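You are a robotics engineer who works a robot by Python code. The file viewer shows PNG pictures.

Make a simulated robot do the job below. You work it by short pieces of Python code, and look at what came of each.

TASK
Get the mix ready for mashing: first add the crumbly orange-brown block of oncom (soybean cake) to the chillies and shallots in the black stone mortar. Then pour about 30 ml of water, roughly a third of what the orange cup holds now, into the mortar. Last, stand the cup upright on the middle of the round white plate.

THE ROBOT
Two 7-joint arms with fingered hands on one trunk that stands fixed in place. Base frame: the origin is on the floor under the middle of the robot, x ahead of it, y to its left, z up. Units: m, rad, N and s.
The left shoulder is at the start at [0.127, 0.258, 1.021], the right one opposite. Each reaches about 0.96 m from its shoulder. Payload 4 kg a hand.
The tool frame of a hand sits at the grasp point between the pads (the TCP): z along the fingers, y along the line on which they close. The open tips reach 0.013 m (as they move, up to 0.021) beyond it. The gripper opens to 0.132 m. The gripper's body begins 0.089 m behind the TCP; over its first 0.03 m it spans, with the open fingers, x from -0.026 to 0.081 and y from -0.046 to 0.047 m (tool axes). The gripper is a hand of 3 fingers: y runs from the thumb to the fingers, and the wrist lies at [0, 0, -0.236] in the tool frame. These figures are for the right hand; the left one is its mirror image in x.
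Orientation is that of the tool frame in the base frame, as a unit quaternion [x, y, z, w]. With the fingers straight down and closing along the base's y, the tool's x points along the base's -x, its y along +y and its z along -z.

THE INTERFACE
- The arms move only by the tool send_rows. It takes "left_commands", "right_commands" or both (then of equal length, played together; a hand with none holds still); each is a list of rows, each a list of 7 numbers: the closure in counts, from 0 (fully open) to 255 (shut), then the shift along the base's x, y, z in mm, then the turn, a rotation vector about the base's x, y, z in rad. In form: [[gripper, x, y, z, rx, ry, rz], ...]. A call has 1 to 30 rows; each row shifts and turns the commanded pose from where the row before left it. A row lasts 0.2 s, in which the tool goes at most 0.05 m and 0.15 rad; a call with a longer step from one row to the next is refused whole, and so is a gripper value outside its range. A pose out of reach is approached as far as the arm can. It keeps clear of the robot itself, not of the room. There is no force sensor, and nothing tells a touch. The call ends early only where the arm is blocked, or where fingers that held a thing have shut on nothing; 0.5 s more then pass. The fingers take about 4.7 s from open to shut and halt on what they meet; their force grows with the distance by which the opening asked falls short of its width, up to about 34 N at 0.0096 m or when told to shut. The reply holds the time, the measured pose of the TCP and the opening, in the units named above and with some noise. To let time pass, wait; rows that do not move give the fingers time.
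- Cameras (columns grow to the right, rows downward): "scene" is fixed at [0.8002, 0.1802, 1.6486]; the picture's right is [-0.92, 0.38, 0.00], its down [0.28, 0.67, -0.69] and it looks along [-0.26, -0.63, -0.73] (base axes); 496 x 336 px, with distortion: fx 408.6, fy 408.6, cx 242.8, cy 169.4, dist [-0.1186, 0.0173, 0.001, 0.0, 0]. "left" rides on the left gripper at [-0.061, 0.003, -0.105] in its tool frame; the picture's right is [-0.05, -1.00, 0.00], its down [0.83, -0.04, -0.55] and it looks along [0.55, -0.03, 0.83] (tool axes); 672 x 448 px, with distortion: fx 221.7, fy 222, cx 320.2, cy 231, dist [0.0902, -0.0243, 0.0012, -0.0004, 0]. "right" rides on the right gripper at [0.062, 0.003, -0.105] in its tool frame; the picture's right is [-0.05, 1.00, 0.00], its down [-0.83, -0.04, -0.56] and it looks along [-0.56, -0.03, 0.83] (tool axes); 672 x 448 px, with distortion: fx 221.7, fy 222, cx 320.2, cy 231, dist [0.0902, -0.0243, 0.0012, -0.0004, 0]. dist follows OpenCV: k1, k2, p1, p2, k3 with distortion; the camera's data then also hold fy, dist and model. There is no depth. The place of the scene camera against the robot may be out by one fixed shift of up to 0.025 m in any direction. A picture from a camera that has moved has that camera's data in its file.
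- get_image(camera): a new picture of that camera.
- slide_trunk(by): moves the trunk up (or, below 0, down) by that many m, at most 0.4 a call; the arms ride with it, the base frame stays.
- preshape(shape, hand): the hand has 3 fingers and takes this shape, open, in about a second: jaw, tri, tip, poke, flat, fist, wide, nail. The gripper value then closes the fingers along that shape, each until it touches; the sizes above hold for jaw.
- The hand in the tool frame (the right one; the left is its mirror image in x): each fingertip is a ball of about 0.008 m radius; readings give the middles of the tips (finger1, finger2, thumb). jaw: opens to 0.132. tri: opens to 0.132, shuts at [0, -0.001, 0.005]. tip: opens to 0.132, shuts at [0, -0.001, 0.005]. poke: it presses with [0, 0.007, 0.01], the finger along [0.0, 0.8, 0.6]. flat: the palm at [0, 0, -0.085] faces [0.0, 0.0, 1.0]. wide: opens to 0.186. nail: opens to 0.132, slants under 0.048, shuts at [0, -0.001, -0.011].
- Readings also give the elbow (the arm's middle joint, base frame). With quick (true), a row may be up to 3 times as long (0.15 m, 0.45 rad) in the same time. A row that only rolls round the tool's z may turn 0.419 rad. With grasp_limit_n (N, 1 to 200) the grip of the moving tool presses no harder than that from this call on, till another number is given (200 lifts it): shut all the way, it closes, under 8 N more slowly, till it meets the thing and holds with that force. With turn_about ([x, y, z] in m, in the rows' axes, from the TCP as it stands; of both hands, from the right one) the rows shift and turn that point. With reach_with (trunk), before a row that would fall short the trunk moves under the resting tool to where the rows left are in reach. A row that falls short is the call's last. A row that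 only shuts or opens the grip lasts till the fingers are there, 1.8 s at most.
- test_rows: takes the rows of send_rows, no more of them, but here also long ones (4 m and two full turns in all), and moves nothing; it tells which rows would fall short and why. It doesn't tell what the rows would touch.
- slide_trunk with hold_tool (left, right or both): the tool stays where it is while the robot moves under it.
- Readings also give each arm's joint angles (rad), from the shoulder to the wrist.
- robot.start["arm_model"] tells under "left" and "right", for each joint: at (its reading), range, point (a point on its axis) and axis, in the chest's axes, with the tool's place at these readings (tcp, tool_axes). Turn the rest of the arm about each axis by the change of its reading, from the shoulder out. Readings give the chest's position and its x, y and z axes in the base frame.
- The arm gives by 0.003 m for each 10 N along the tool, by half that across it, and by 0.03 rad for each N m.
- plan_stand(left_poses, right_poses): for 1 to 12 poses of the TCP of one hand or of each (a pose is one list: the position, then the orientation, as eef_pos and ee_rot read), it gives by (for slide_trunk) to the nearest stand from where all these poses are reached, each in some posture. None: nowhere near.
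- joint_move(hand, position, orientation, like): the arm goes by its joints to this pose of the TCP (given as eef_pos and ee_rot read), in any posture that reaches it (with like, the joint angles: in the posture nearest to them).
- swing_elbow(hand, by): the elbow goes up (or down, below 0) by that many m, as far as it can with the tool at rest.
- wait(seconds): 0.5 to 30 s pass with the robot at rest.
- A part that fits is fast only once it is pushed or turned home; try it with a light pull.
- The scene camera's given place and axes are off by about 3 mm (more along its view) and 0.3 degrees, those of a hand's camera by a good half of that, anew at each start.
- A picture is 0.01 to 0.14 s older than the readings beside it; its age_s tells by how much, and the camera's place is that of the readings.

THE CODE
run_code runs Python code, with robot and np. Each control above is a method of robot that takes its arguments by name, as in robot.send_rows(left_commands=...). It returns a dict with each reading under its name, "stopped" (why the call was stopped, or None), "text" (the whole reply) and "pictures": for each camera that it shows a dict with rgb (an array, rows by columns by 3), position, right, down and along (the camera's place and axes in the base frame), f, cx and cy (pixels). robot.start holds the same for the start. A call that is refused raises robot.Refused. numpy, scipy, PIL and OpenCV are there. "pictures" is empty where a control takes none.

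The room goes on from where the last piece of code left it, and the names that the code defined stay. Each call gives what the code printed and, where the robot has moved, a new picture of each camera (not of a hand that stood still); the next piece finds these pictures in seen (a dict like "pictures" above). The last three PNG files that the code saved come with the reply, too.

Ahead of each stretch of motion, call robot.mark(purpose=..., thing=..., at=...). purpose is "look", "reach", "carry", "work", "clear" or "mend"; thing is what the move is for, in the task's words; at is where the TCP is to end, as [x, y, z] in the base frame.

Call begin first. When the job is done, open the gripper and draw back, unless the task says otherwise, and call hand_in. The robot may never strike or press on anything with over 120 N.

Request:
begin()

```text
The code runs in /workdir/runs/start0.
clock: 0.0
left_eef_pos: [0.4833, -0.0804, 1.208]
left_ee_rot: [0.001, 1.0, 0.0, -0.001]
left_opening: 0.1319
left_shape: jaw
left_fingertips: [[-0.012, 0.0738, 0.0053], [0.0121, 0.0746, 0.0056], [0.0, -0.075, 0.0043]]
left_joint angles: [2.758, 0.012, -1.6, 0.934, -0.853, 2.009, -0.494]
left_elbow: [0.3582, 0.2315, 1.2696]
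right_eef_pos: [0.2715, -0.4083, 1.1735]
right_ee_rot: [0.0, 1.0, 0.0, -0.001]
right_opening: 0.1321
right_shape: jaw
right_fingertips: [[0.0115, 0.0743, 0.0049], [-0.0118, 0.0738, 0.0051], [-0.0002, -0.0753, 0.0046]]
right_joint angles: [1.203, 2.562, -0.234, 1.899, -0.625, 2.007, 1.562]
right_elbow: [-0.0596, -0.4496, 1.231]
trunk travel left (down, up): [-0.083, 0.379]
chest position: [0.0935, -0.0014, 1.0336]
chest axes: [[0.9329, 0.0008, -0.3602], [-0.0002, 1.0, 0.0018], [0.3602, -0.0016, 0.9329]]
at 0 s; pictures: scene, right, left
```

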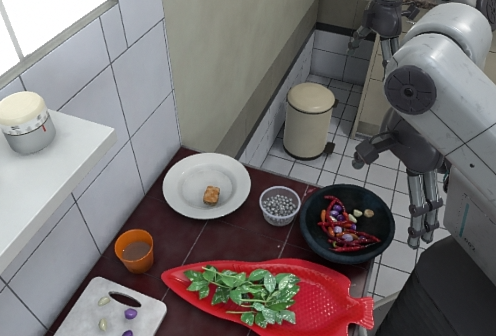

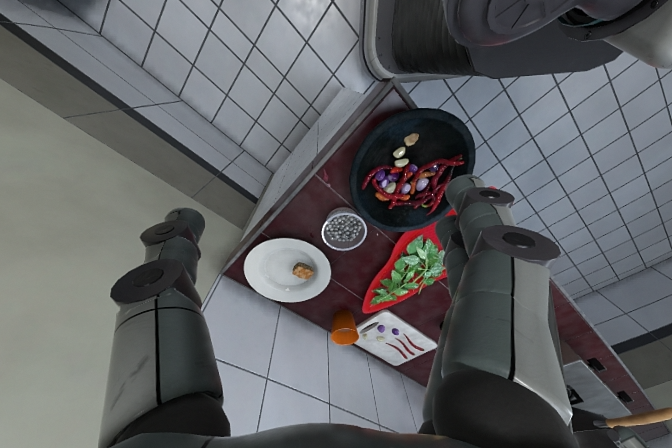

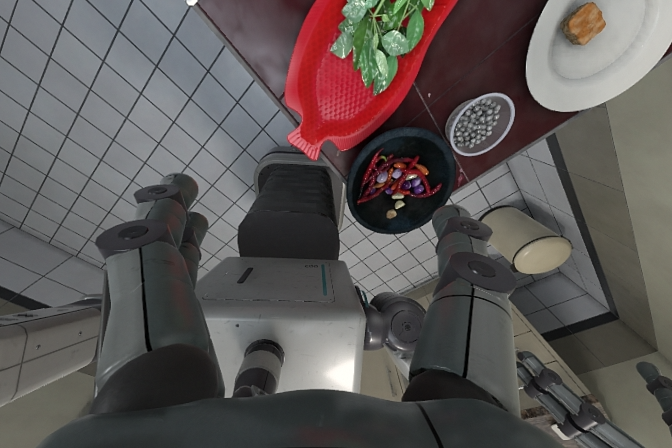

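```python
import cv2, json
from PIL import Image
print({k:v for k,v in robot.start.items() if k not in('pictures','text')})
P0=robot.start['pictures']
for k,p in P0.items():
    print(k,{a:b for a,b in p.items() if a!='rgb'})
    Image.fromarray(p['rgb']).resize((p['rgb'].shape[1]*3,p['rgb'].shape[0]*3),Image.LANCZOS).save(f'{k}0.png')
```

```text
{'stopped': None, 'clock': 0.0, 'left_eef_pos': [0.4833, -0.0804, 1.208], 'left_ee_rot': [0.001, 1.0, 0.0, -0.001], 'left_opening': 0.1319, 'left_shape': 'jaw', 'left_fingertips': [[-0.012, 0.0738, 0.0053], [0.0121, 0.0746, 0.0056], [0.0, -0.075, 0.0043]], 'left_joint angles': [2.758, 0.012, -1.6, 0.934, -0.853, 2.009, -0.494], 'left_elbow': [0.3582, 0.2315, 1.2696], 'right_eef_pos': [0.2715, -0.4083, 1.1735], 'right_ee_rot': [0.0, 1.0, 0.0, -0.001], 'right_opening': 0.1321, 'right_shape': 'jaw', 'right_fingertips': [[0.0115, 0.0743, 0.0049], [-0.0118, 0.0738, 0.0051], [-0.0002, -0.0753, 0.0046]], 'right_joint angles': [1.203, 2.562, -0.234, 1.899, -0.625, 2.007, 1.562], 'right_elbow': [-0.0596, -0.4496, 1.231], 'trunk travel left (down, up)': [-0.083, 0.379], 'chest position': [0.0935, -0.0014, 1.0336], 'chest axes': [[0.9329, 0.0008, -0.3602], [-0.0002, 1.0, 0.0018], [0.3602, -0.0016, 0.9329]], 'arm_model': {'left': {'at': [2.75745, 0.01187, -1.60047, 0.93427, -0.85416, 2.00887, -0.49428], 'range': [[-1.15192, 2.96706], [-0.40143, 2.56563], [-2.56563, 2.56563], [0.03491, 2.51327], [-2.86234, 2.86234], [-2.00713, 2.00713], [-3.00197, 3.00197]], 'point': [[0.0358, 0.1864, -0.0005], [0.0359, 0.26, -0.0006], [0.0737, 0.2613, 0.094], [0.1629, 0.2329, 0.3148], [0.201, 0.1571, 0.4042], [0.2098, -0.0753, 0.5236], [0.2297, -0.0755, 0.4723]], 'axis': [[-0.0006, -1.0, 0.0016], [-0.9286, 0.0012, 0.3711], [-0.371, -0.0131, -0.9285], [0.9281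, 0.0285, -0.3713], [-0.2458, 0.7959, -0.5533], [0.8205, 0.4747, 0.3184], [-0.3631, 0.0026, 0.9318]], 'slides': [False, False, False, False, False, False, False], 'tcp': [0.2956, -0.0759, 0.3034], 'tool_axes': [[-0.9318, -0.0003, -0.3631], [0.0006, 1.0, -0.0025], [0.3631, -0.0026, -0.9318]]}, 'right': {'at': [1.2034, 2.56179, -0.23422, 1.89857, -0.62448, 2.00626, 1.5619], 'range': [[-1.15192, 2.96706], [-0.40143, 2.56563], [-2.56563, 2.56563], [0.03491, 2.51327], [-2.86234, 2.86234], [-2.00713, 2.00713], [-3.00197, 3.00197]], 'point': [[0.0356, -0.1828, 0.0001], [0.0355, -0.2564, 0.0002], [-0.0442, -0.3121, 0.0306], [-0.2155, -0.4482, 0.1288], [-0.1517, -0.4673, 0.2325], [0.024, -0.4038, 0.4154], [0.044, -0.4039, 0.3642]], 'axis': [[-0.0006, -1.0, 0.0016], [-0.3555, -0.0013, -0.9347], [-0.7823, -0.5469, 0.2983], [-0.4151, 0.8147, 0.405], [0.6916, -0.0066, 0.7222], [0.0089, 1.0, 0.0007], [0.363, -0.0026, -0.9318]], 'slides': [False, False, False, False, False, False, False], 'tcp': [0.1098, -0.4044, 0.1952], 'tool_axes': [[-0.9318, -0.0004, -0.363], [0.0006, 1.0, -0.0026], [0.363, -0.0026, -0.9318]]}}}
scene {'position': array([0.8002, 0.1802, 1.6486]), 'right': array([-0.9231,  0.3846,  0.    ]), 'down': array([ 0.2798,  0.6715, -0.6862]), 'along': array([-0.2639, -0.6334, -0.7275]), 'f': 408.6, 'cx': 242.8, 'cy': 169.4, 'fy': 408.6, 'dist': array([-0.1186,  0.0173,  0.001 ,  0.    ,  0.    ]), 'model': 'radial', 'age_s': 0.096}
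right {'position': array([ 0.2104, -0.4058,  1.2792]), 'right': array([ 0.0495,  0.9988, -0.    ]), 'down': array([ 0.8312, -0.0412,  0.5544]), 'along': array([ 0.5537, -0.0275, -0.8322]), 'f': 221.7, 'cx': 320.2, 'cy': 231.0, 'fy': 222.0, 'dist': array([ 0.0902, -0.0243,  0.0012, -0.0004,  0.    ]), 'model': 'radial', 'age_s': 0.042}
left {'position': array([ 0.5451, -0.0757,  1.3137]), 'right': array([ 5.210e-02, -9.986e-01, -1.000e-04]), 'down': array([-0.83  , -0.0433,  0.5561]), 'along': array([-0.5553, -0.029 , -0.8311]), 'f': 221.7, 'cx': 320.2, 'cy': 231.0, 'fy': 222.0, 'dist': array([ 0.0902, -0.0243,  0.0012, -0.0004,  0.    ]), 'model': 'radial', 'age_s': 0.022}
at 0 s; pictures: scene0.png
```

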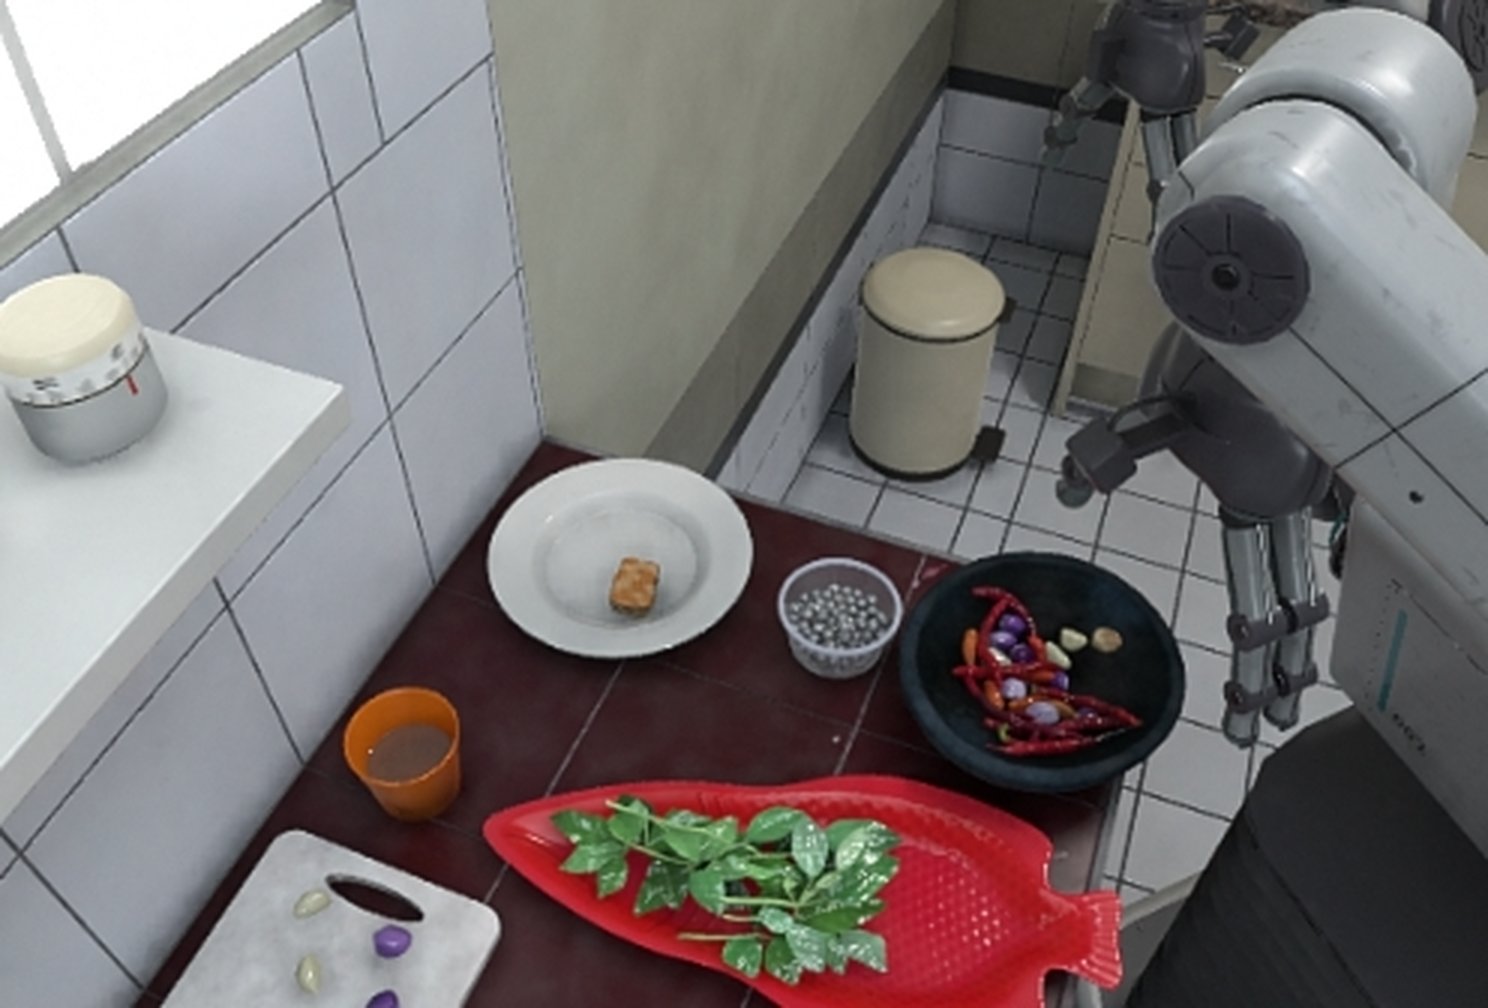

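View /workdir/runs/start0/right0.png

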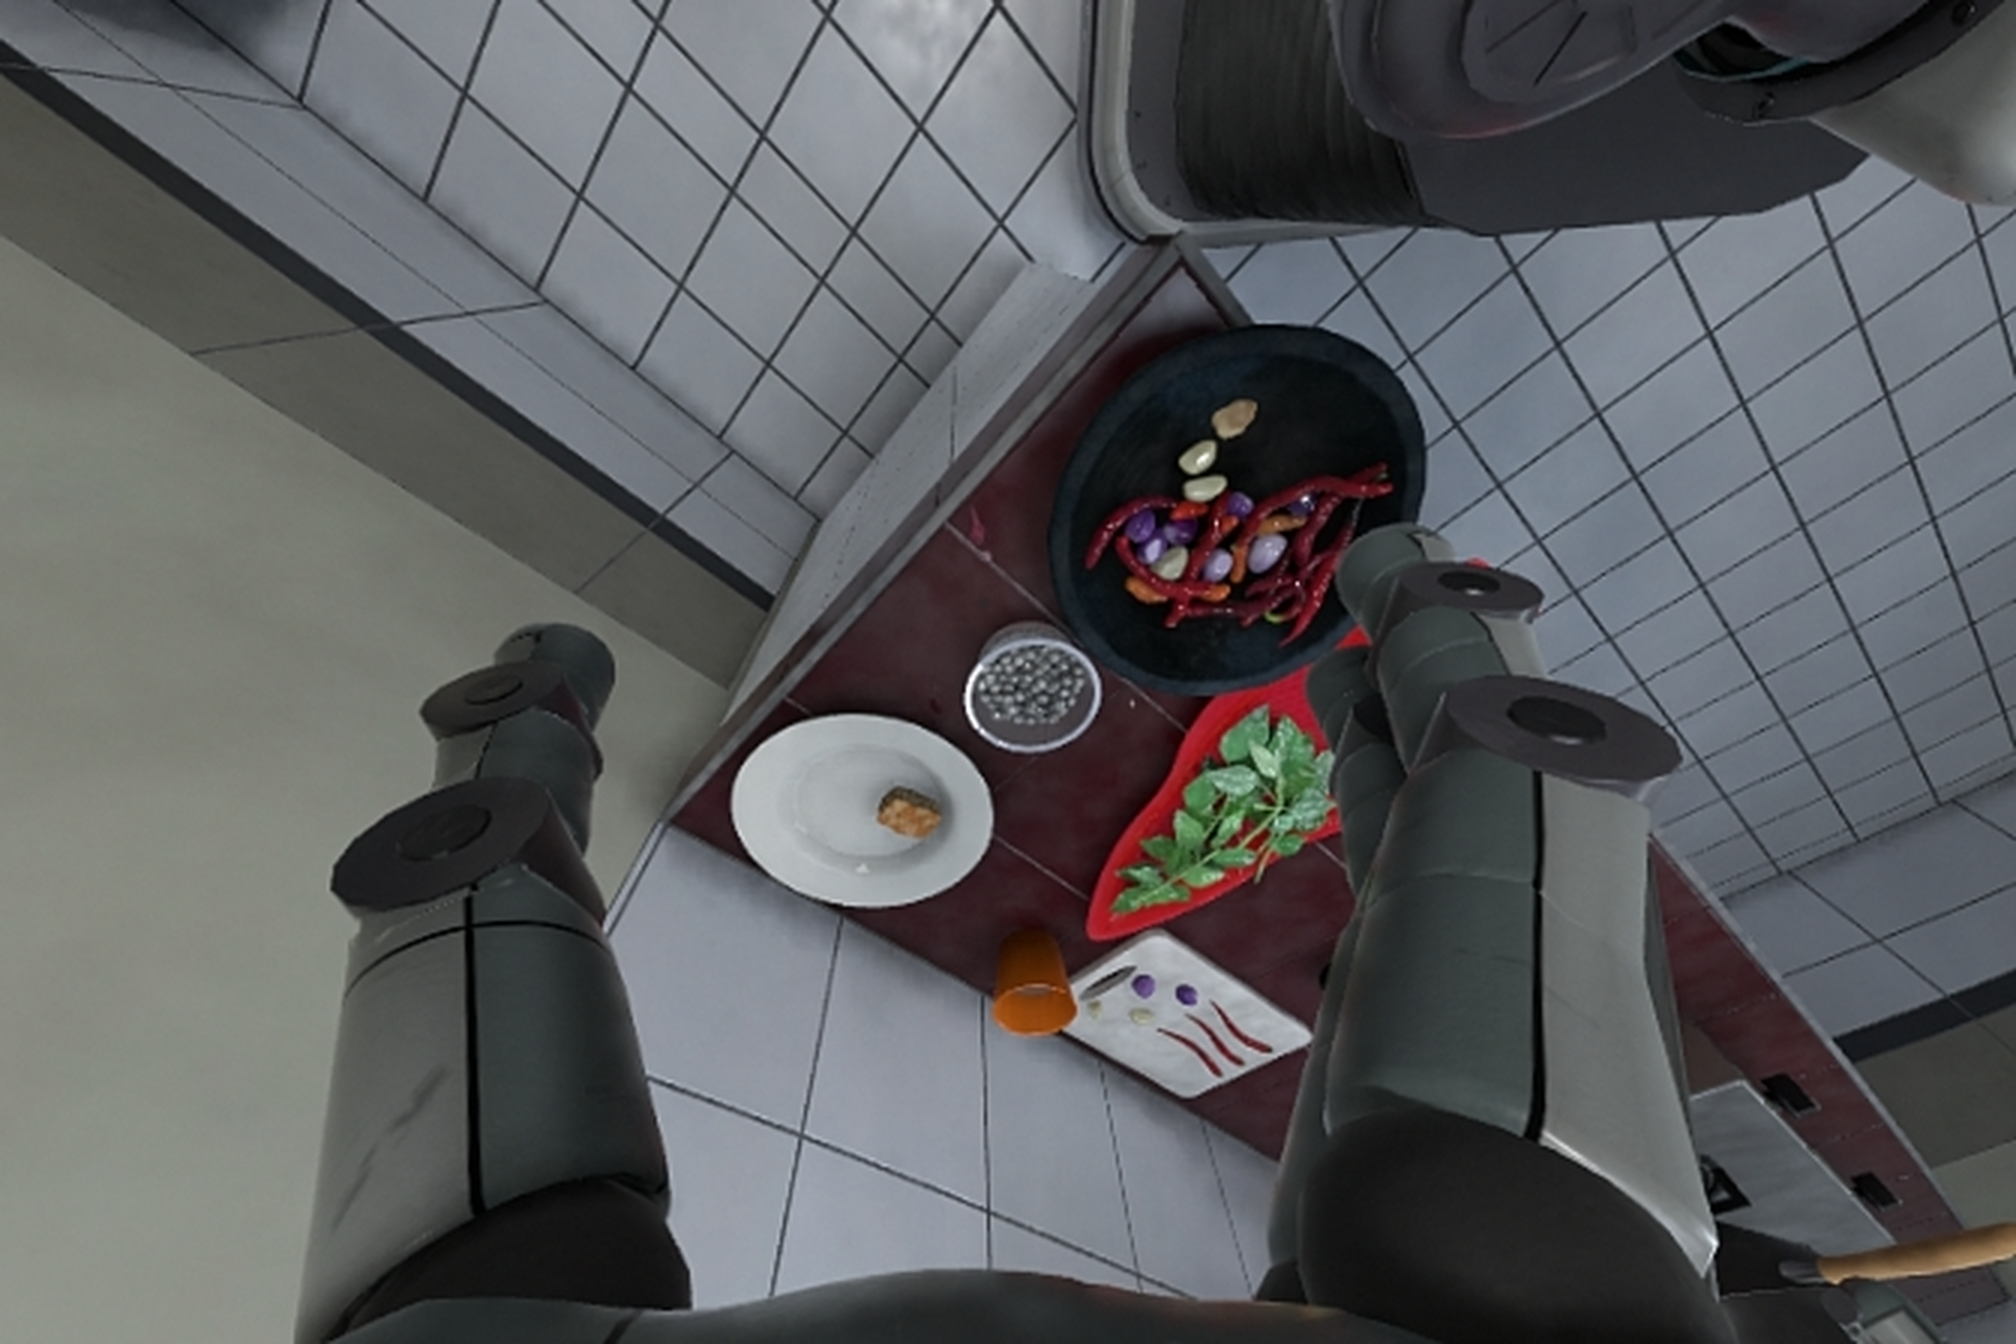

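View /workdir/runs/start0/left0.png

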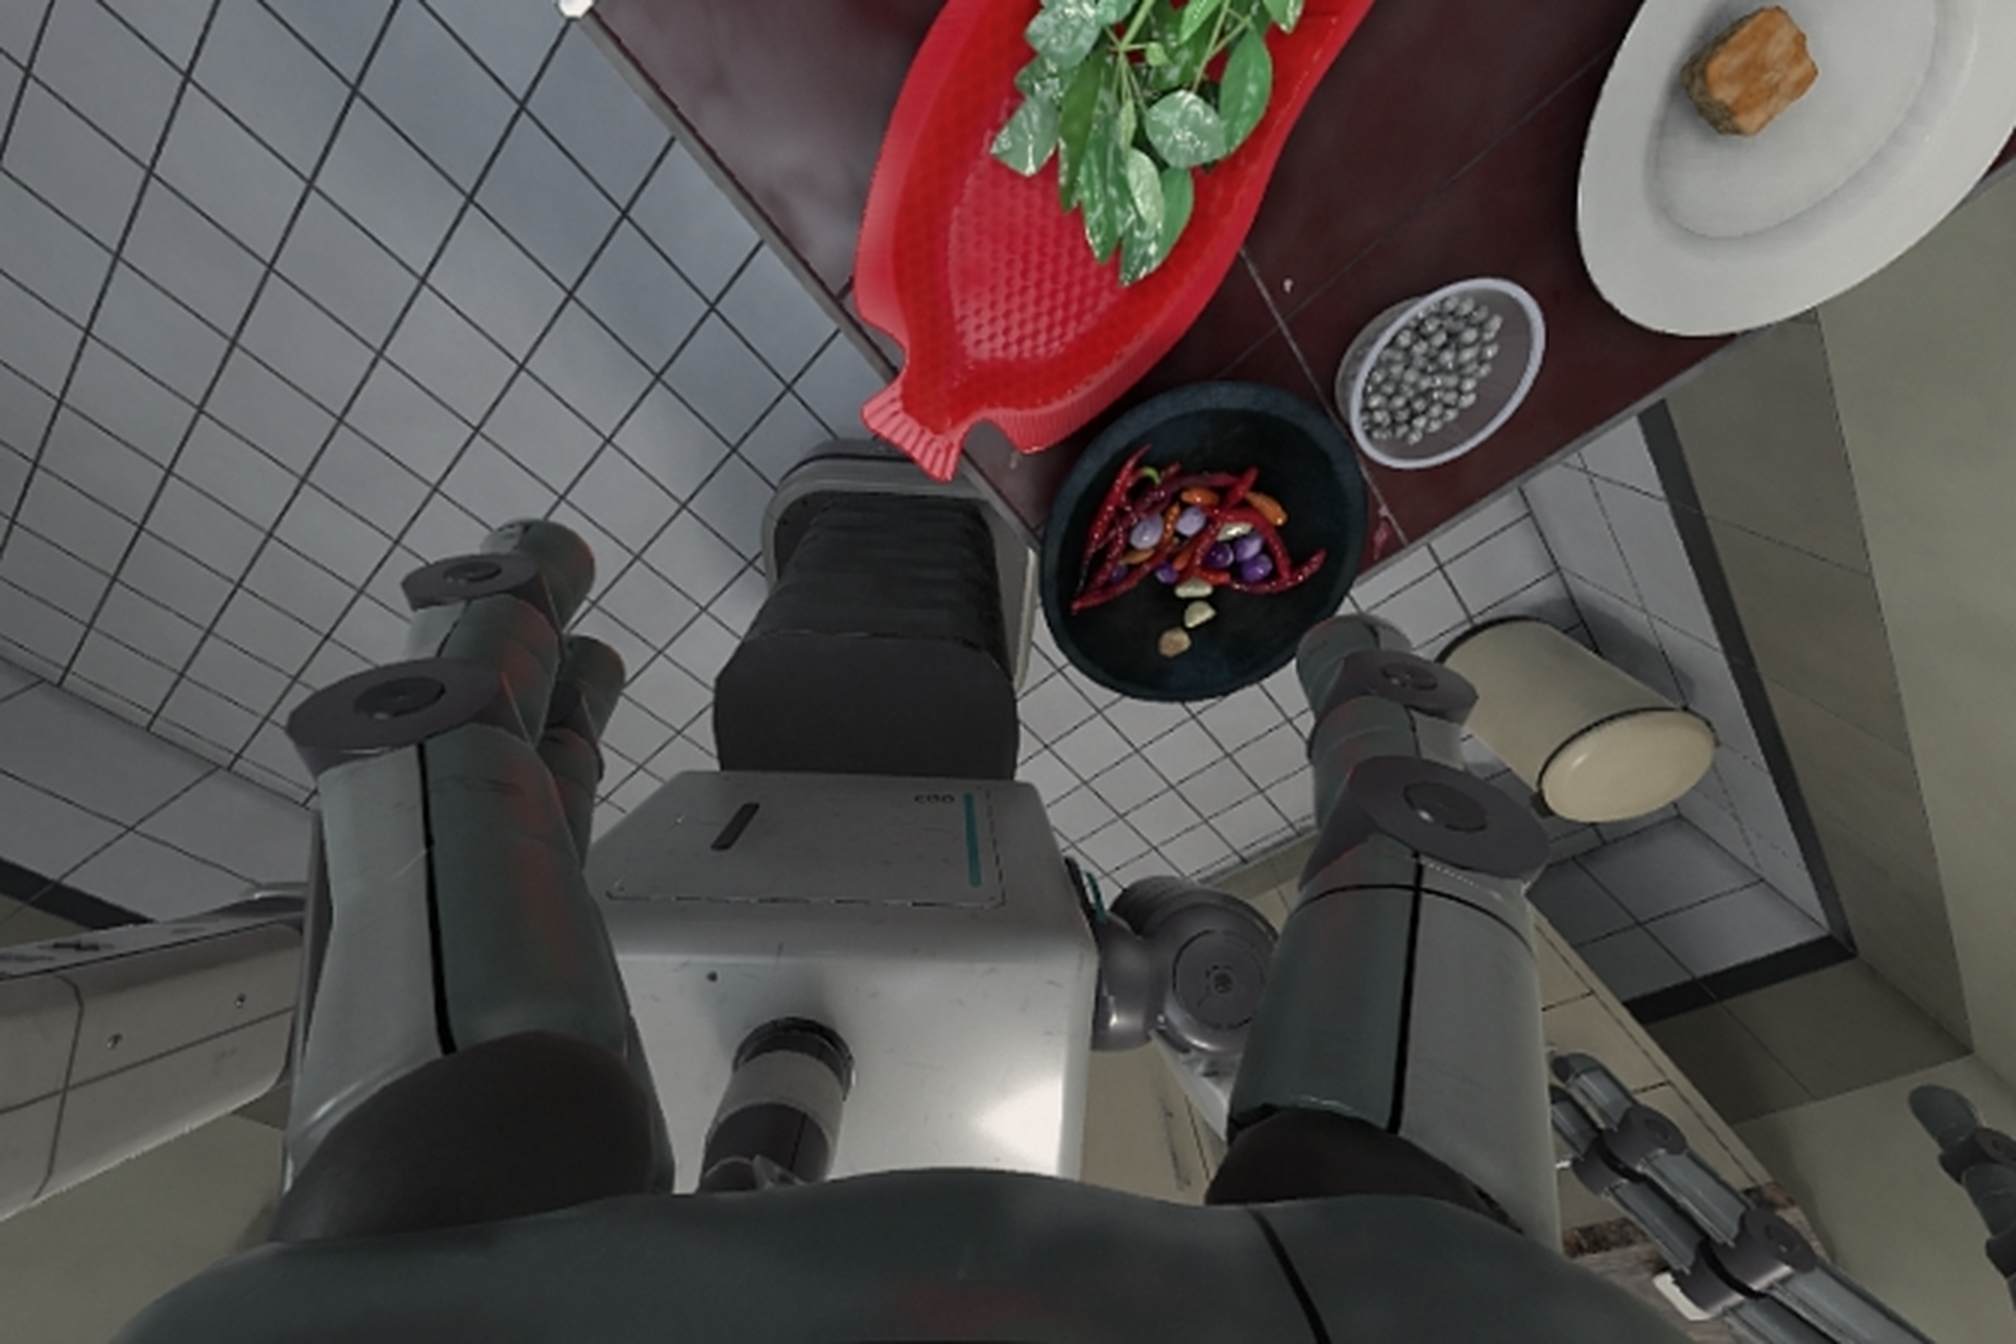

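```python
from scipy.spatial.transform import Rotation as Rot
from scipy.optimize import least_squares
np.set_printoptions(precision=4,suppress=True,linewidth=160)
def K(p): return np.array([[p['f'],0,p['cx']],[0,p['fy'],p['cy']],[0,0,1.]])
def RC(p): return np.array([p['right'],p['down'],p['along']]).T
def rays(p,uv):
    uv=np.array(uv,float).reshape(-1,1,2)
    n=cv2.undistortPointsIter(uv,K(p),np.array(p['dist']),None,None,(cv2.TERM_CRITERIA_COUNT|cv2.TERM_CRITERIA_EPS,100,1e-10)).reshape(-1,2)
    d=np.c_[n,np.ones(len(n))]@RC(p).T
    return d/np.linalg.norm(d,axis=1,keepdims=True)
def ray(p,uv): return rays(p,[uv])[0]
def proj(p,X):
    X=np.array(X,float).reshape(-1,3)
    c=(X-p['position'])@RC(p)
    x,y=c[:,0]/c[:,2],c[:,1]/c[:,2]
    k1,k2,p1,p2,k3=p['dist']; r2=x*x+y*y
    s=1+k1*r2+k2*r2*r2
    return np.c_[p['f']*(x*s+2*p1*x*y+p2*(r2+2*x*x))+p['cx'],p['fy']*(y*s+p1*(r2+2*y*y)+2*p2*x*y)+p['cy']]
def onz(p,uv,z):
    d=ray(p,uv); return p['position']+d*(z-p['position'][2])/d[2]
def tri(obs):
    A=np.zeros((3,3));b=np.zeros(3)
    for p,uv in obs:
        d=ray(p,uv);M=np.eye(3)-np.outer(d,d);A+=M;b+=M@p['position']
    X=np.linalg.solve(A,b)
    return X,[np.round(proj(p,X)[0]-uv,1) for p,uv in obs]
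def u3(U,V,s=3,x0=0,y0=0): return np.array([(U+.5)/s-.5+x0,(V+.5)/s-.5+y0])
def crop(p,x0,y0,x1,y1,s,name,curves=(),gain=1.0):
    im=np.array(Image.fromarray(p['rgb'][y0:y1,x0:x1]).resize(((x1-x0)*s,(y1-y0)*s),Image.BICUBIC))
    im=np.clip(im*gain,0,255).astype(np.uint8)
    for c in curves:
        q=(proj(p,c)-[x0,y0]+.5)*s-.5
        for a in q: cv2.circle(im,(int(round(a[0])),int(round(a[1]))),1,(0,255,255),-1)
    if name: Image.fromarray(im).save(name)
    return im
S,Rr,L=P0['scene'],P0['right'],P0['left']
feat={'ginger':((1106,639),(1234,418),(1174,641)),
'garlic':((1073,638),(1197,457),(1199,613)),
'shallot1':((1043,712),(1267,552),(1146,530)),
'shallot2':((1014,689),(1217,565),(1190,521)),
'speck':((836,739),(1132,703),(1288,285)),
'oncom':((636,580),(910,817),(1758,70)),
'fishtip':((485,829),(1093,938),None),
'corner':((545,437),(668,822),None),
'bsh':((392,941),(1143,985),None),
'cuprim':((402,736),(1035,1009),None),
}
for k,(s,r,l) in feat.items():
    if l: print(k,'RL',*tri([(Rr,u3(*r)),(L,u3(*l))]))
    print(k,'SR',*tri([(Rr,u3(*r)),(S,u3(*s))]))
```

```text
ginger RL [ 0.3028 -0.2522  0.8639] [array([ 0.7, -0.6]), array([ 0.5, -0.4])]
ginger SR [ 0.2984 -0.252   0.871 ] [array([ 2.7, -2.5]), array([-2.2, -0.5])]
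garlic RL [ 0.3245 -0.2677  0.858 ] [array([ 0.7, -0.7]), array([ 0.6, -0.4])]
garlic SR [ 0.3195 -0.2671  0.8657] [array([ 2.8, -2.5]), array([-2.3, -0.6])]
shallot1 RL [ 0.3871 -0.2141  0.8598] [array([ 0.7, -0.6]), array([ 0.7, -0.5])]
shallot1 SR [ 0.3812 -0.2148  0.8674] [array([ 2.6, -2. ]), array([-2.3, -0.7])]
shallot2 RL [ 0.3945 -0.2436  0.8584] [array([ 0.9, -0.7]), array([ 0.9, -0.6])]
shallot2 SR [ 0.3892 -0.2436  0.865 ] [array([ 2.4, -2. ]), array([-2.3, -0.8])]
speck RL [ 0.5291 -0.2788  0.8214] [array([ 0.6, -0.6]), array([ 1.3, -0.9])]
speck SR [ 0.523  -0.2781  0.8271] [array([ 1.6, -1.3]), array([-1.9, -1.1])]
oncom RL [ 0.6267 -0.471   0.8439] [array([ 0.5, -0.7]), array([ 2.3, -1.2])]
oncom SR [ 0.6173 -0.469   0.854 ] [array([ 0.7, -0.7]), array([-0.7, -0.7])]
fishtip SR [ 0.7993 -0.2977  0.8438] [array([ 1.2, -1.2]), array([-1.7, -1.6])]
corner SR [ 0.6325 -0.6916  0.8316] [array([ 0.5, -0.4]), array([-0.3, -0.4])]
bsh SR [ 0.8835 -0.2394  0.8406] [array([ 1.2, -1.2]), array([-1.8, -1.8])]
cuprim SR [ 0.8352 -0.3622  0.8955] [array([ 0.9, -1. ]), array([-1.1, -1.3])]
at 0 s; pictures: none, as the robot has not moved
```

```python
def avg(cam,n=6):
    ps=[robot.get_image(camera=cam)['pictures'][cam] for i in range(n)]
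    p=dict(ps[0])
    p['rgb']=np.mean([q['rgb'].astype(float) for q in ps],0).round().astype(np.uint8)
    for k in('position','right','down','along'): p[k]=np.mean([q[k] for q in ps],0)
    print(cam,'pos sd',np.std([q['position'] for q in ps],0),'ax sd',np.std([q['along'] for q in ps],0))
    return p
S=avg('scene');Rr=avg('right');L=avg('left')
crop(S,100,215,170,285,14,'a.png')
crop(Rr,315,295,375,355,16,'b.png',gain=1.6)
crop(S,155,145,260,225,10,'c.png')
```

```text
scene pos sd [0. 0. 0.] ax sd [0. 0. 0.]
right pos sd [0. 0. 0.] ax sd [0. 0. 0.]
left pos sd [0. 0. 0.] ax sd [0. 0. 0.]
at 0 s; pictures: a.png, b.png, c.png
```

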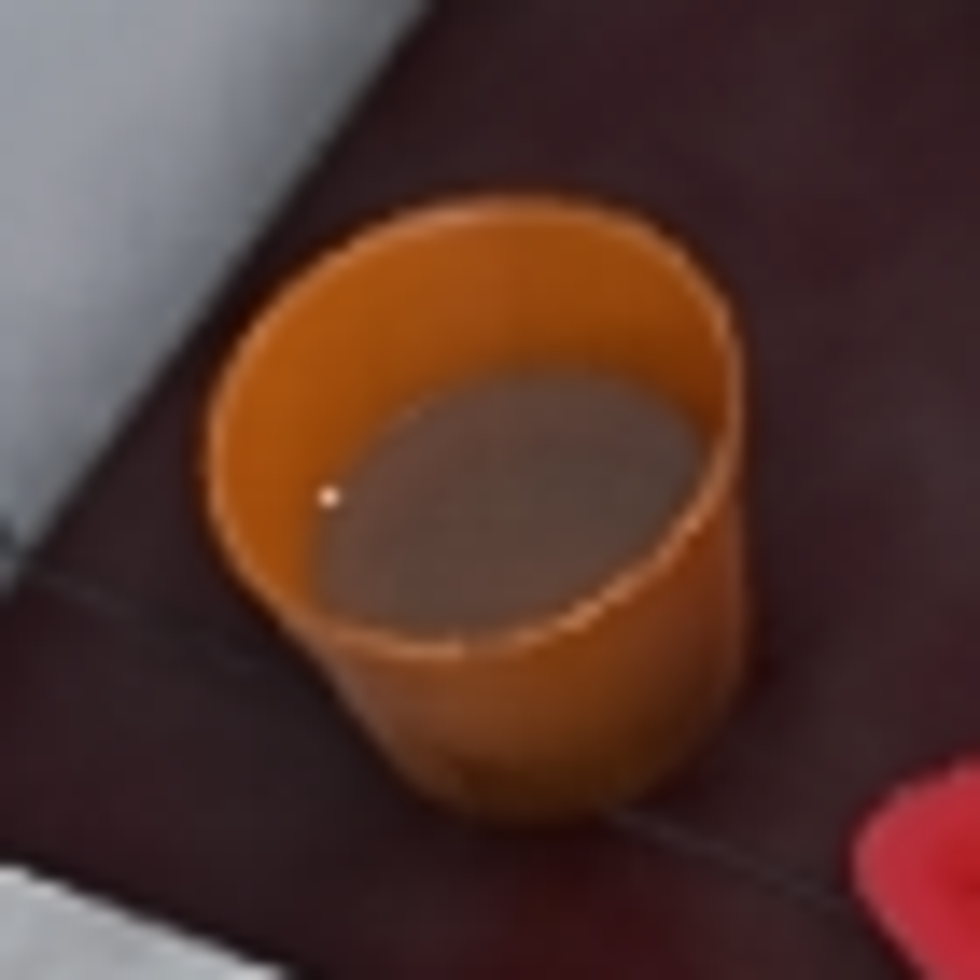

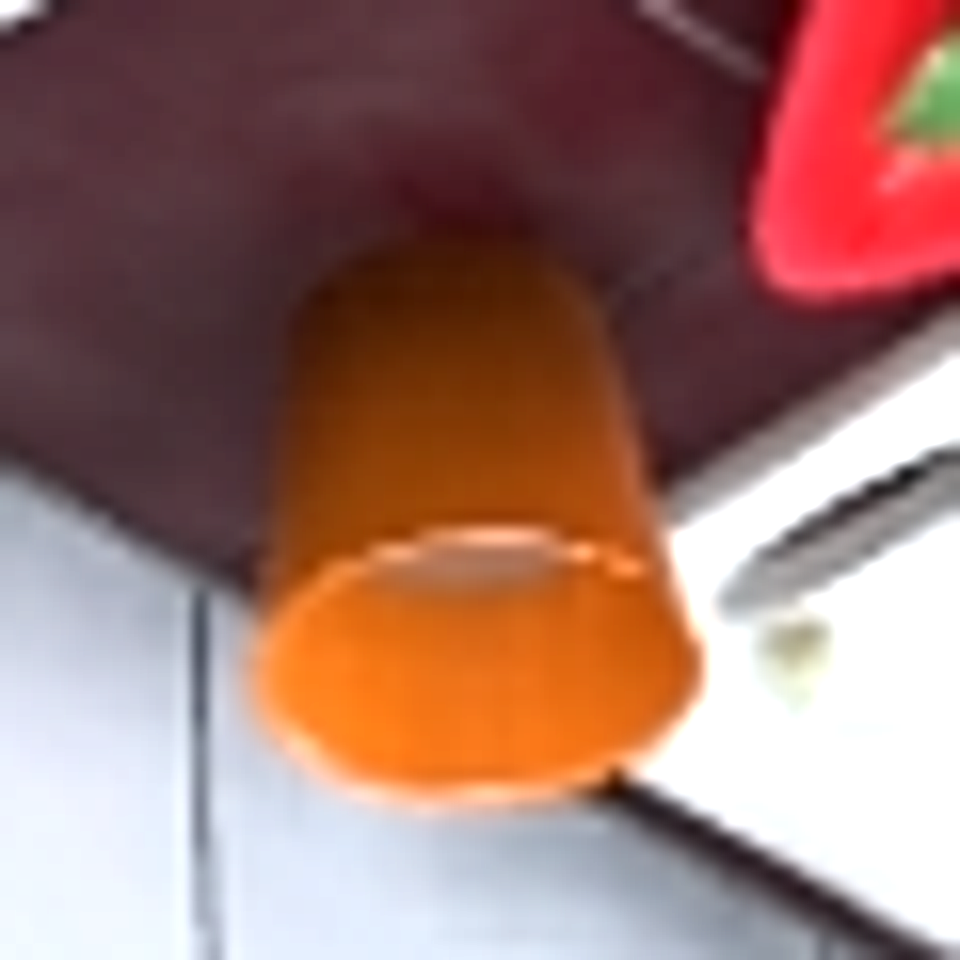

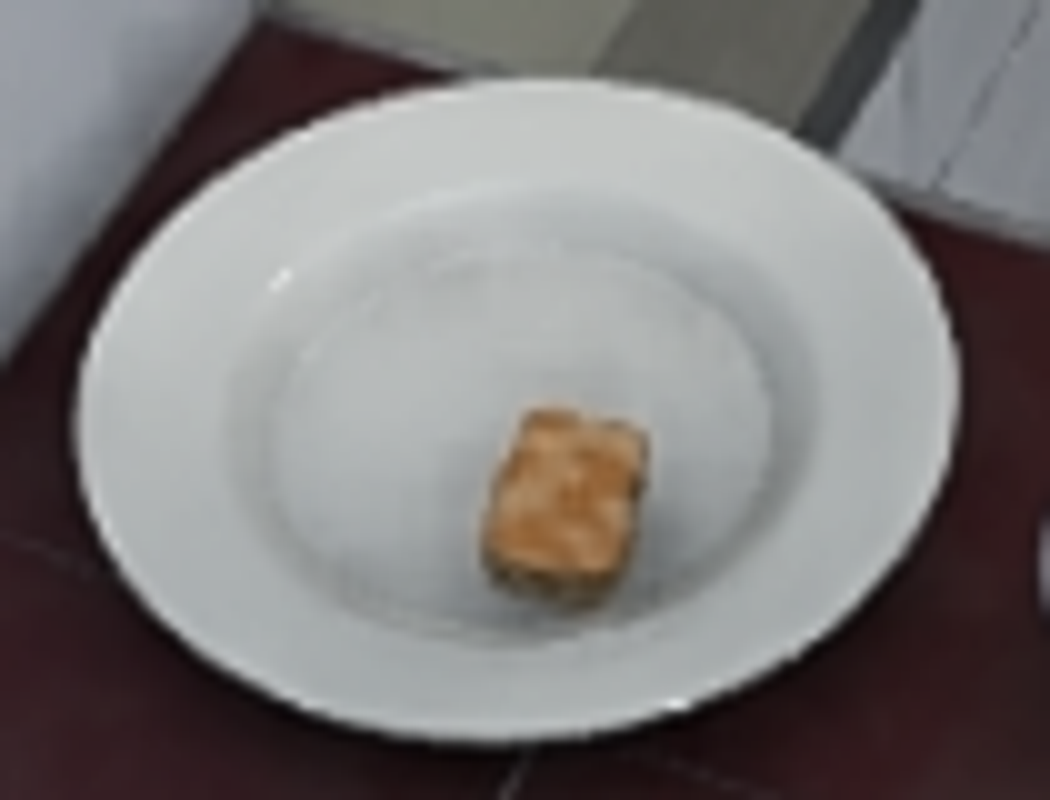

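```python
crop(L,515,0,672,120,8,'a.png',gain=1.2)
crop(Rr,238,230,338,310,10,'b.png',gain=1.2)
crop(S,290,175,405,275,9,'c.png',gain=1.8)
```

```text
at 0 s; pictures: a.png, b.png, c.png
```

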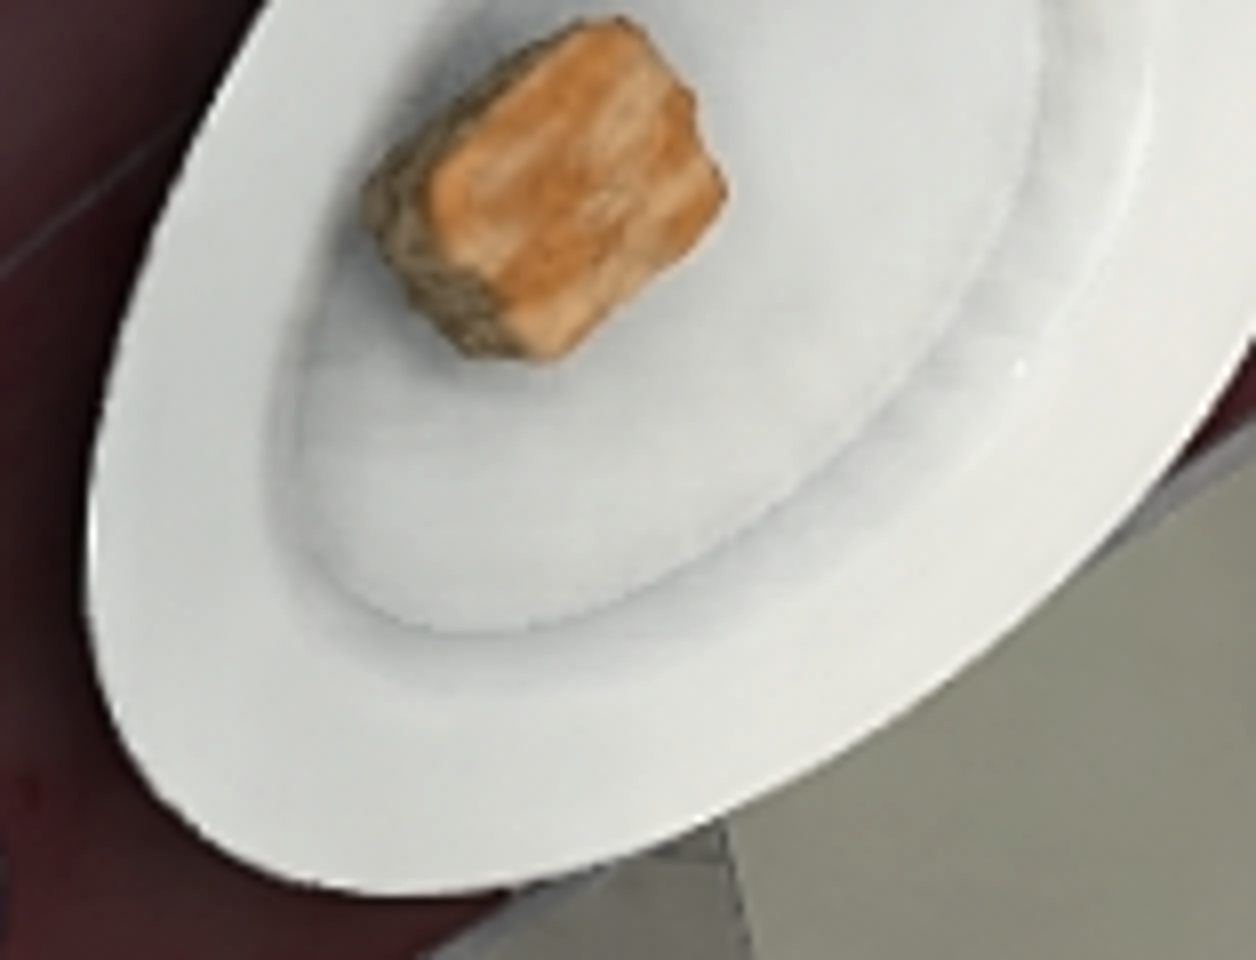

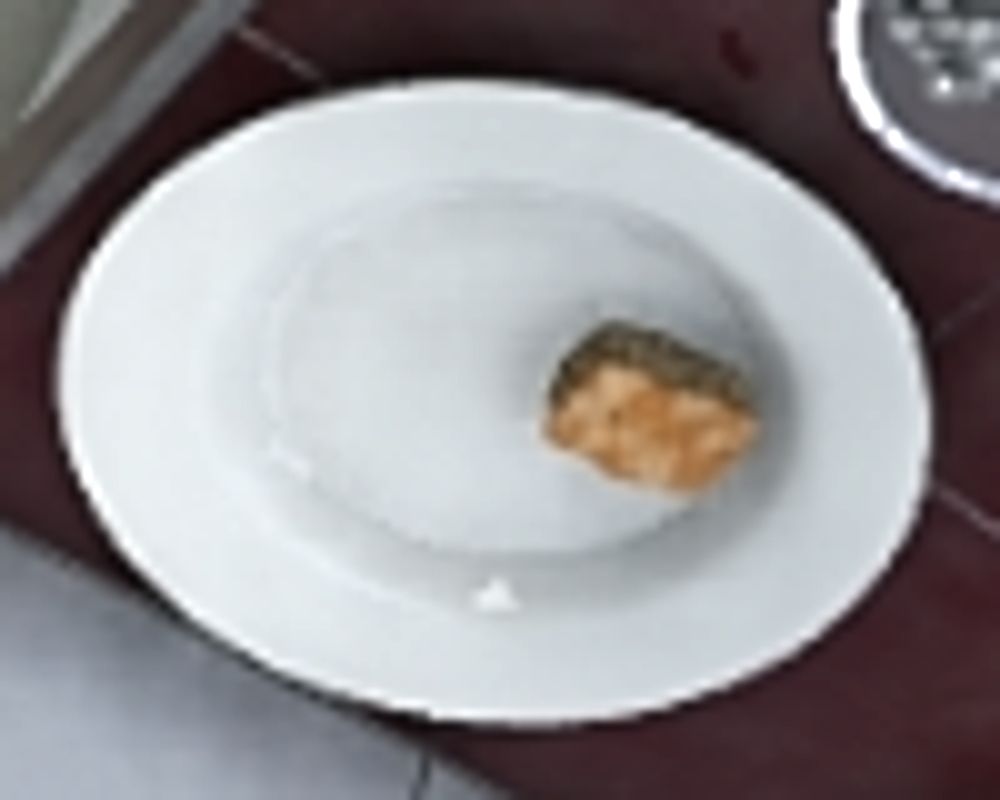

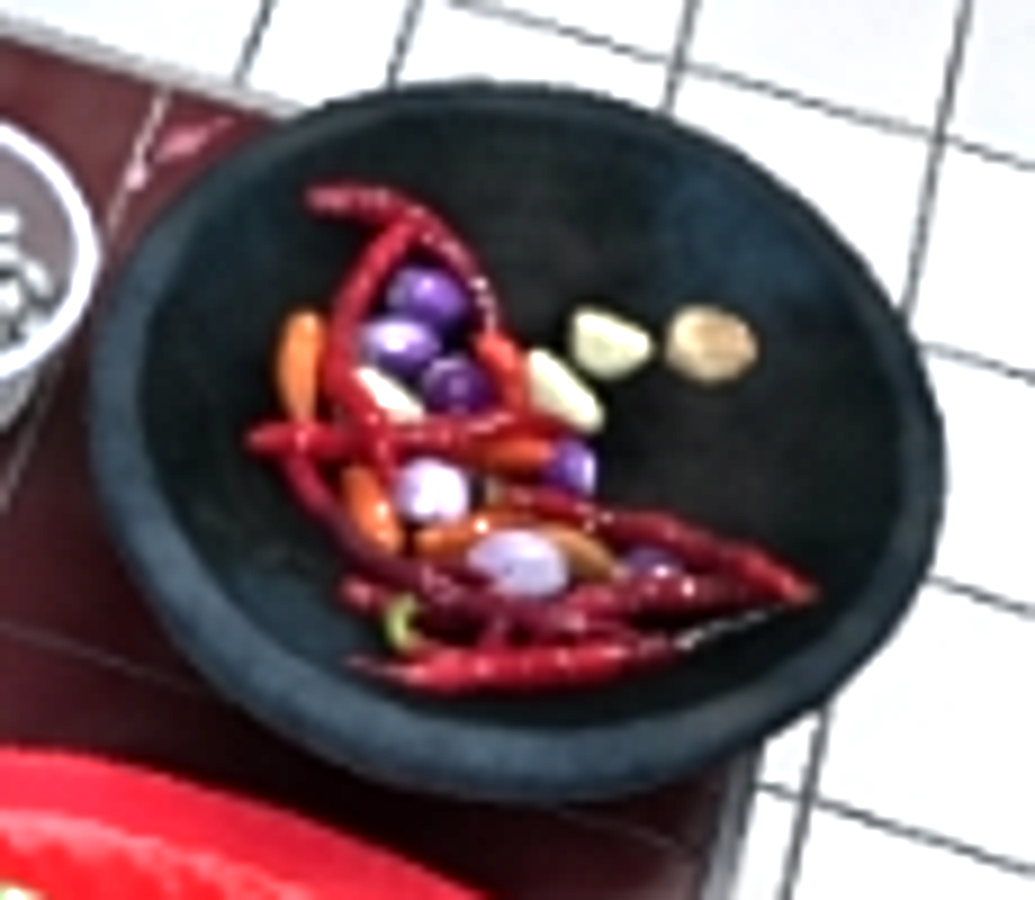

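```python
def pts(l,s,x0,y0): return np.array([u3(a,b,s,x0,y0) for a,b in l])
circ={
'plate':dict(init=[.65,-.52,.845,.11],obs=[('S',pts([(75,430),(100,320),(180,205),(300,125),(450,82),(560,77),(700,95),(830,160),(920,260),(961,380),(930,510),(800,655),(680,712),(520,743),(330,718),(200,655),(110,555)],10,155,145)),
  ('R',pts([(57,380),(90,255),(200,145),(340,92),(480,78),(640,100),(780,170),(880,270),(932,420),(890,570),(760,680),(560,724),(400,708),(230,630),(110,515)],10,238,230)),
  ('L',pts([(265,0),(165,200),(100,420),(85,560),(120,740),(200,835),(320,887),(430,897),(560,878),(720,820),(900,715),(1100,555),(1250,340)],8,515,0))]),
'well':dict(init=[.65,-.52,.825,.06],obs=[('S',pts([(270,430),(310,345),(440,262),(560,248),(700,295),(772,410),(745,520),(650,600)],10,155,145)),
  ('R',pts([(280,370),(300,450),(390,525),(520,556),(650,535),(480,200),(350,245)],10,238,230)),
  ('L',pts([(300,420),(320,560),(400,620),(490,635),(620,600),(780,505),(900,385),(1000,230),(1040,60)],8,515,0))]),
'mortar':dict(init=[.37,-.24,.89,.11],obs=[('S',pts([(88,400),(115,295),(200,185),(300,115),(480,78),(660,112),(800,195),(900,310),(946,470),(925,580)],9,290,175)),
  ('R',pts([(1049,560),(1075,478),(1150,372),(1270,323),(1370,350),(1424,440),(1200,695),(1110,670),(1060,615)],3,0,0)),
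  ('L',pts([(1040,570),(1065,660),(1120,695),(1180,701),(1260,680),(1345,595),(1367,510),(1340,425)],3,0,0))]),
'cuprim':dict(init=[.84,-.36,.89,.037],obs=[('S',pts([(212,450),(235,365),(300,280),(400,222),(520,205),(630,222),(705,285),(737,380),(720,480),(660,555),(580,617),(460,652),(350,638),(270,590),(225,525)],14,100,215)),
  ('R',pts([(258,675),(295,600),(385,550),(480,535),(590,550),(660,590),(697,665),(660,735),(560,785),(440,800),(350,785),(290,740)],16,315,295))]),
}
F={k:[(c,u3(*v)) for c,v in zip('SRL',o) if v] for k,o in feat.items() if k not in('cuprim','oncom')}
F['o1']=[('S',u3(530,412,10,155,145)),('R',u3(546,432,10,238,230)),('L',u3(726,190,8,515,0))]
F['o2']=[('S',u3(645,432,10,155,145)),('R',u3(607,366,10,238,230)),('L',u3(540,358,8,515,0))]
F['o3']=[('S',u3(612,570,10,155,145)),('R',u3(757,418,10,238,230)),('L',u3(428,190,8,515,0))]
F['o4']=[('S',u3(487,548,10,155,145)),('R',u3(695,492,10,238,230)),('L',u3(610,18,8,515,0))]
cams={'S':S,'R':Rr,'L':L}
def adj(p,d):
    q=dict(p);R=Rot.from_rotvec(d[3:]).as_matrix();M=RC(p)
    q['position']=p['position']+M@d[:3];M=M@R
    q['right'],q['down'],q['along']=M.T
    return q
def cres(p,uv,c):
    d=rays(p,uv);t=(c[2]-p['position'][2])/d[:,2];X=p['position']+d*t[:,None]
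    v=X[:,:2]-c[:2];r=np.linalg.norm(v,axis=1)
    Y=np.c_[c[:2]+v/r[:,None]*c[3],np.full(len(r),c[2])]
    T=np.c_[-v[:,1],v[:,0],0*r]/r[:,None]*1e-4
    a=proj(p,Y);tt=proj(p,Y+T)-a;tt/=np.linalg.norm(tt,axis=1,keepdims=True)
    e=uv-a
    return e[:,0]*tt[:,1]-e[:,1]*tt[:,0]
def BA():
    fk=list(F);ck=list(circ)
    x0=np.r_[np.zeros(18),np.concatenate([tri([(cams[c],uv) for c,uv in F[k]])[0] for k in fk]),np.concatenate([circ[k]['init'] for k in ck])]
    def un(x):
        D={'S':x[:6],'R':x[6:12],'L':x[12:18]}
        return D,{k:adj(v,D[k[0]]) for k,v in cams.items()},dict(zip(fk,x[18:18+3*len(fk)].reshape(-1,3))),dict(zip(ck,x[18+3*len(fk):].reshape(-1,4)))
    def res(x):
        D,C,X,Q=un(x)
        r=[D['S']/np.r_[[.015]*3,[.004]*3],D['R']/np.r_[[.0015]*3,[.0025]*3],D['L']/np.r_[[.0015]*3,[.0025]*3]]
        for k in fk:
            for c,uv in F[k]: r.append((proj(C[c],X[k])[0]-uv)/.5)
        for k in ck:
            for c,uv in circ[k]['obs']: r.append(cres(C[c],uv,Q[k])/.6)
        return np.concatenate(r)
    s=least_squares(res,x0,loss='soft_l1',x_scale=.001)
    D,C,X,Q=un(s.x)
    print('rms',np.sqrt(np.mean(s.fun**2)));print(D)
    for k in X:print(k,X[k])
    for k in Q:print(k,Q[k])
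    return D,C,X,Q
D,C,X,Q=BA()
```

```text
rms 0.8891689409017225
{'S': array([-0.0128,  0.0001,  0.0038, -0.0027,  0.0029,  0.0032]), 'R': array([ 0.0005, -0.0008,  0.0003,  0.0021,  0.0002, -0.0014]), 'L': array([ 0.0004,  0.0001, -0.0008,  0.0011,  0.0029, -0.0001])}
ginger [ 0.3021 -0.2533  0.8637]
garlic [ 0.3237 -0.2686  0.858 ]
shallot1 [ 0.3863 -0.2153  0.8599]
shallot2 [ 0.3939 -0.2446  0.8578]
speck [ 0.529  -0.2795  0.8201]
fishtip [ 0.8068 -0.2988  0.8387]
corner [ 0.6397 -0.6971  0.8231]
bsh [ 0.8909 -0.2403  0.8361]
o1 [ 0.6282 -0.5007  0.8452]
o2 [ 0.6019 -0.4809  0.8464]
o3 [ 0.6249 -0.4441  0.845 ]
o4 [ 0.6506 -0.4628  0.8449]
plate [ 0.6258 -0.5115  0.8452  0.1152]
well [ 0.625  -0.509   0.8296  0.0659]
mortar [ 0.3671 -0.2495  0.8788  0.1103]
cuprim [ 0.8431 -0.3645  0.8923  0.0411]
at 0 s; pictures: none, as the robot has not moved
```

```python
Sc,Rc,Lc=C['S'],C['R'],C['L']
W=[onz(Sc,u3(*a),.82) for a in[(545,437),(433,585),(304,765),(140,995)]]+[onz(Rc,u3(*a),.82) for a in [(668,822),(840,915),(983,995),(1275,1162)]]
W=np.array(W);print(W)
w0=W.mean(0);wd=np.linalg.svd(W-w0)[2][0];wd*=np.sign(wd[1]);wn=np.array([-wd[1],wd[0],0]);print(w0,wd,wn,np.degrees(np.arctan2(wd[1],wd[0])))
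print('cup to wall',(np.r_[Q['cuprim'][:3]]-w0)@wn,'plate',(Q['plate'][:3]-w0)@wn)
for z in(1.1,1.15,1.2,1.25,1.3,1.35):
    a=onz(Sc,u3(343,385),z);b=onz(Sc,u3(150,328),z);c=onz(Sc,u3(0,775),z)
    print(z,a,(a-w0)@wn,b,(b-w0)@wn,c,(c-w0)@wn)
def topdown(p,z,name,x=(0.2,1.1),y=(-0.8,0.1),res=.001):
    xs=np.arange(x[1],x[0],-res);ys=np.arange(y[1],y[0],-res)
    G=np.stack(np.meshgrid(xs,ys,indexing='ij'),-1).reshape(-1,2)
    q=proj(p,np.c_[G,np.full(len(G),z)]).reshape(len(xs),len(ys),2).astype(np.float32)
    im=cv2.remap(p['rgb'],q[...,0],q[...,1],cv2.INTER_CUBIC)
    st=.1 if x[1]-x[0]>.4 else .02
    for v in np.arange(np.ceil(x[0]/st)*st,x[1],st):
        r=int(round((x[1]-v)/res));cv2.line(im,(0,r),(im.shape[1],r),(0,200,200),1);cv2.putText(im,'%.2f'%v,(2,r-2),0,.45,(255,255,0),1)
    for v in np.arange(np.ceil(y[0]/st)*st,y[1],st):
        r=int(round((y[1]-v)/res));cv2.line(im,(r,0),(r,im.shape[0]),(0,200,200),1);cv2.putText(im,'%.2f'%v,(r+2,12),0,.45,(255,255,0),1)
    Image.fromarray(im).save(name)
topdown(Sc,.83,'a.png')
crop(S,0,40,140,280,5,'b.png')
```

```text
[[ 0.639  -0.7008  0.82  ]
 [ 0.7857 -0.5581  0.82  ]
 [ 0.9248 -0.4172  0.82  ]
 [ 1.0691 -0.2731  0.82  ]
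 [ 0.6424 -0.699   0.82  ]
 [ 0.7833 -0.5603  0.82  ]
 [ 0.9294 -0.4157  0.82  ]
 [ 1.3269 -0.0152  0.82  ]]
[ 0.8876 -0.4549  0.82  ] [0.7076 0.7066 0.    ] [-0.7066  0.7076  0.    ] 44.96051320784816
cup to wall 0.09540015371675556 plate 0.14489920947826904
1.1 [ 0.8106 -0.5093  1.1   ] 0.015919658978250237 [ 0.9333 -0.6328  1.1   ] -0.15819219941671636 [ 1.0424 -0.2715  1.1   ] 0.02037949719477701
1.15 [ 0.8106 -0.4468  1.15  ] 0.06011673488334174 [ 0.9221 -0.559   1.15  ] -0.09804464995253741 [ 1.0212 -0.2308  1.15  ] 0.06416800511256257
1.2 [ 0.8107 -0.3843  1.2   ] 0.1043138107884334 [ 0.9109 -0.4852  1.2   ] -0.0378971004883583 [ 1.     -0.1901  1.2   ] 0.10795651303034834
1.25 [ 0.8107 -0.3218  1.25  ] 0.14851088669352513 [ 0.8997 -0.4114  1.25  ] 0.02225044897582095 [ 0.9788 -0.1494  1.25  ] 0.15174502094813416
1.3 [ 0.8108 -0.2593  1.3   ] 0.19270796259861678 [ 0.8885 -0.3375  1.3   ] 0.08239799844000013 [ 0.9576 -0.1087  1.3   ] 0.19553352886592
1.35 [ 0.8108 -0.1968  1.35  ] 0.23690503850370845 [ 0.8773 -0.2637  1.35  ] 0.1425455479041793 [ 0.9364 -0.0679  1.35  ] 0.2393220367837058
at 0 s; pictures: a.png, b.png
```

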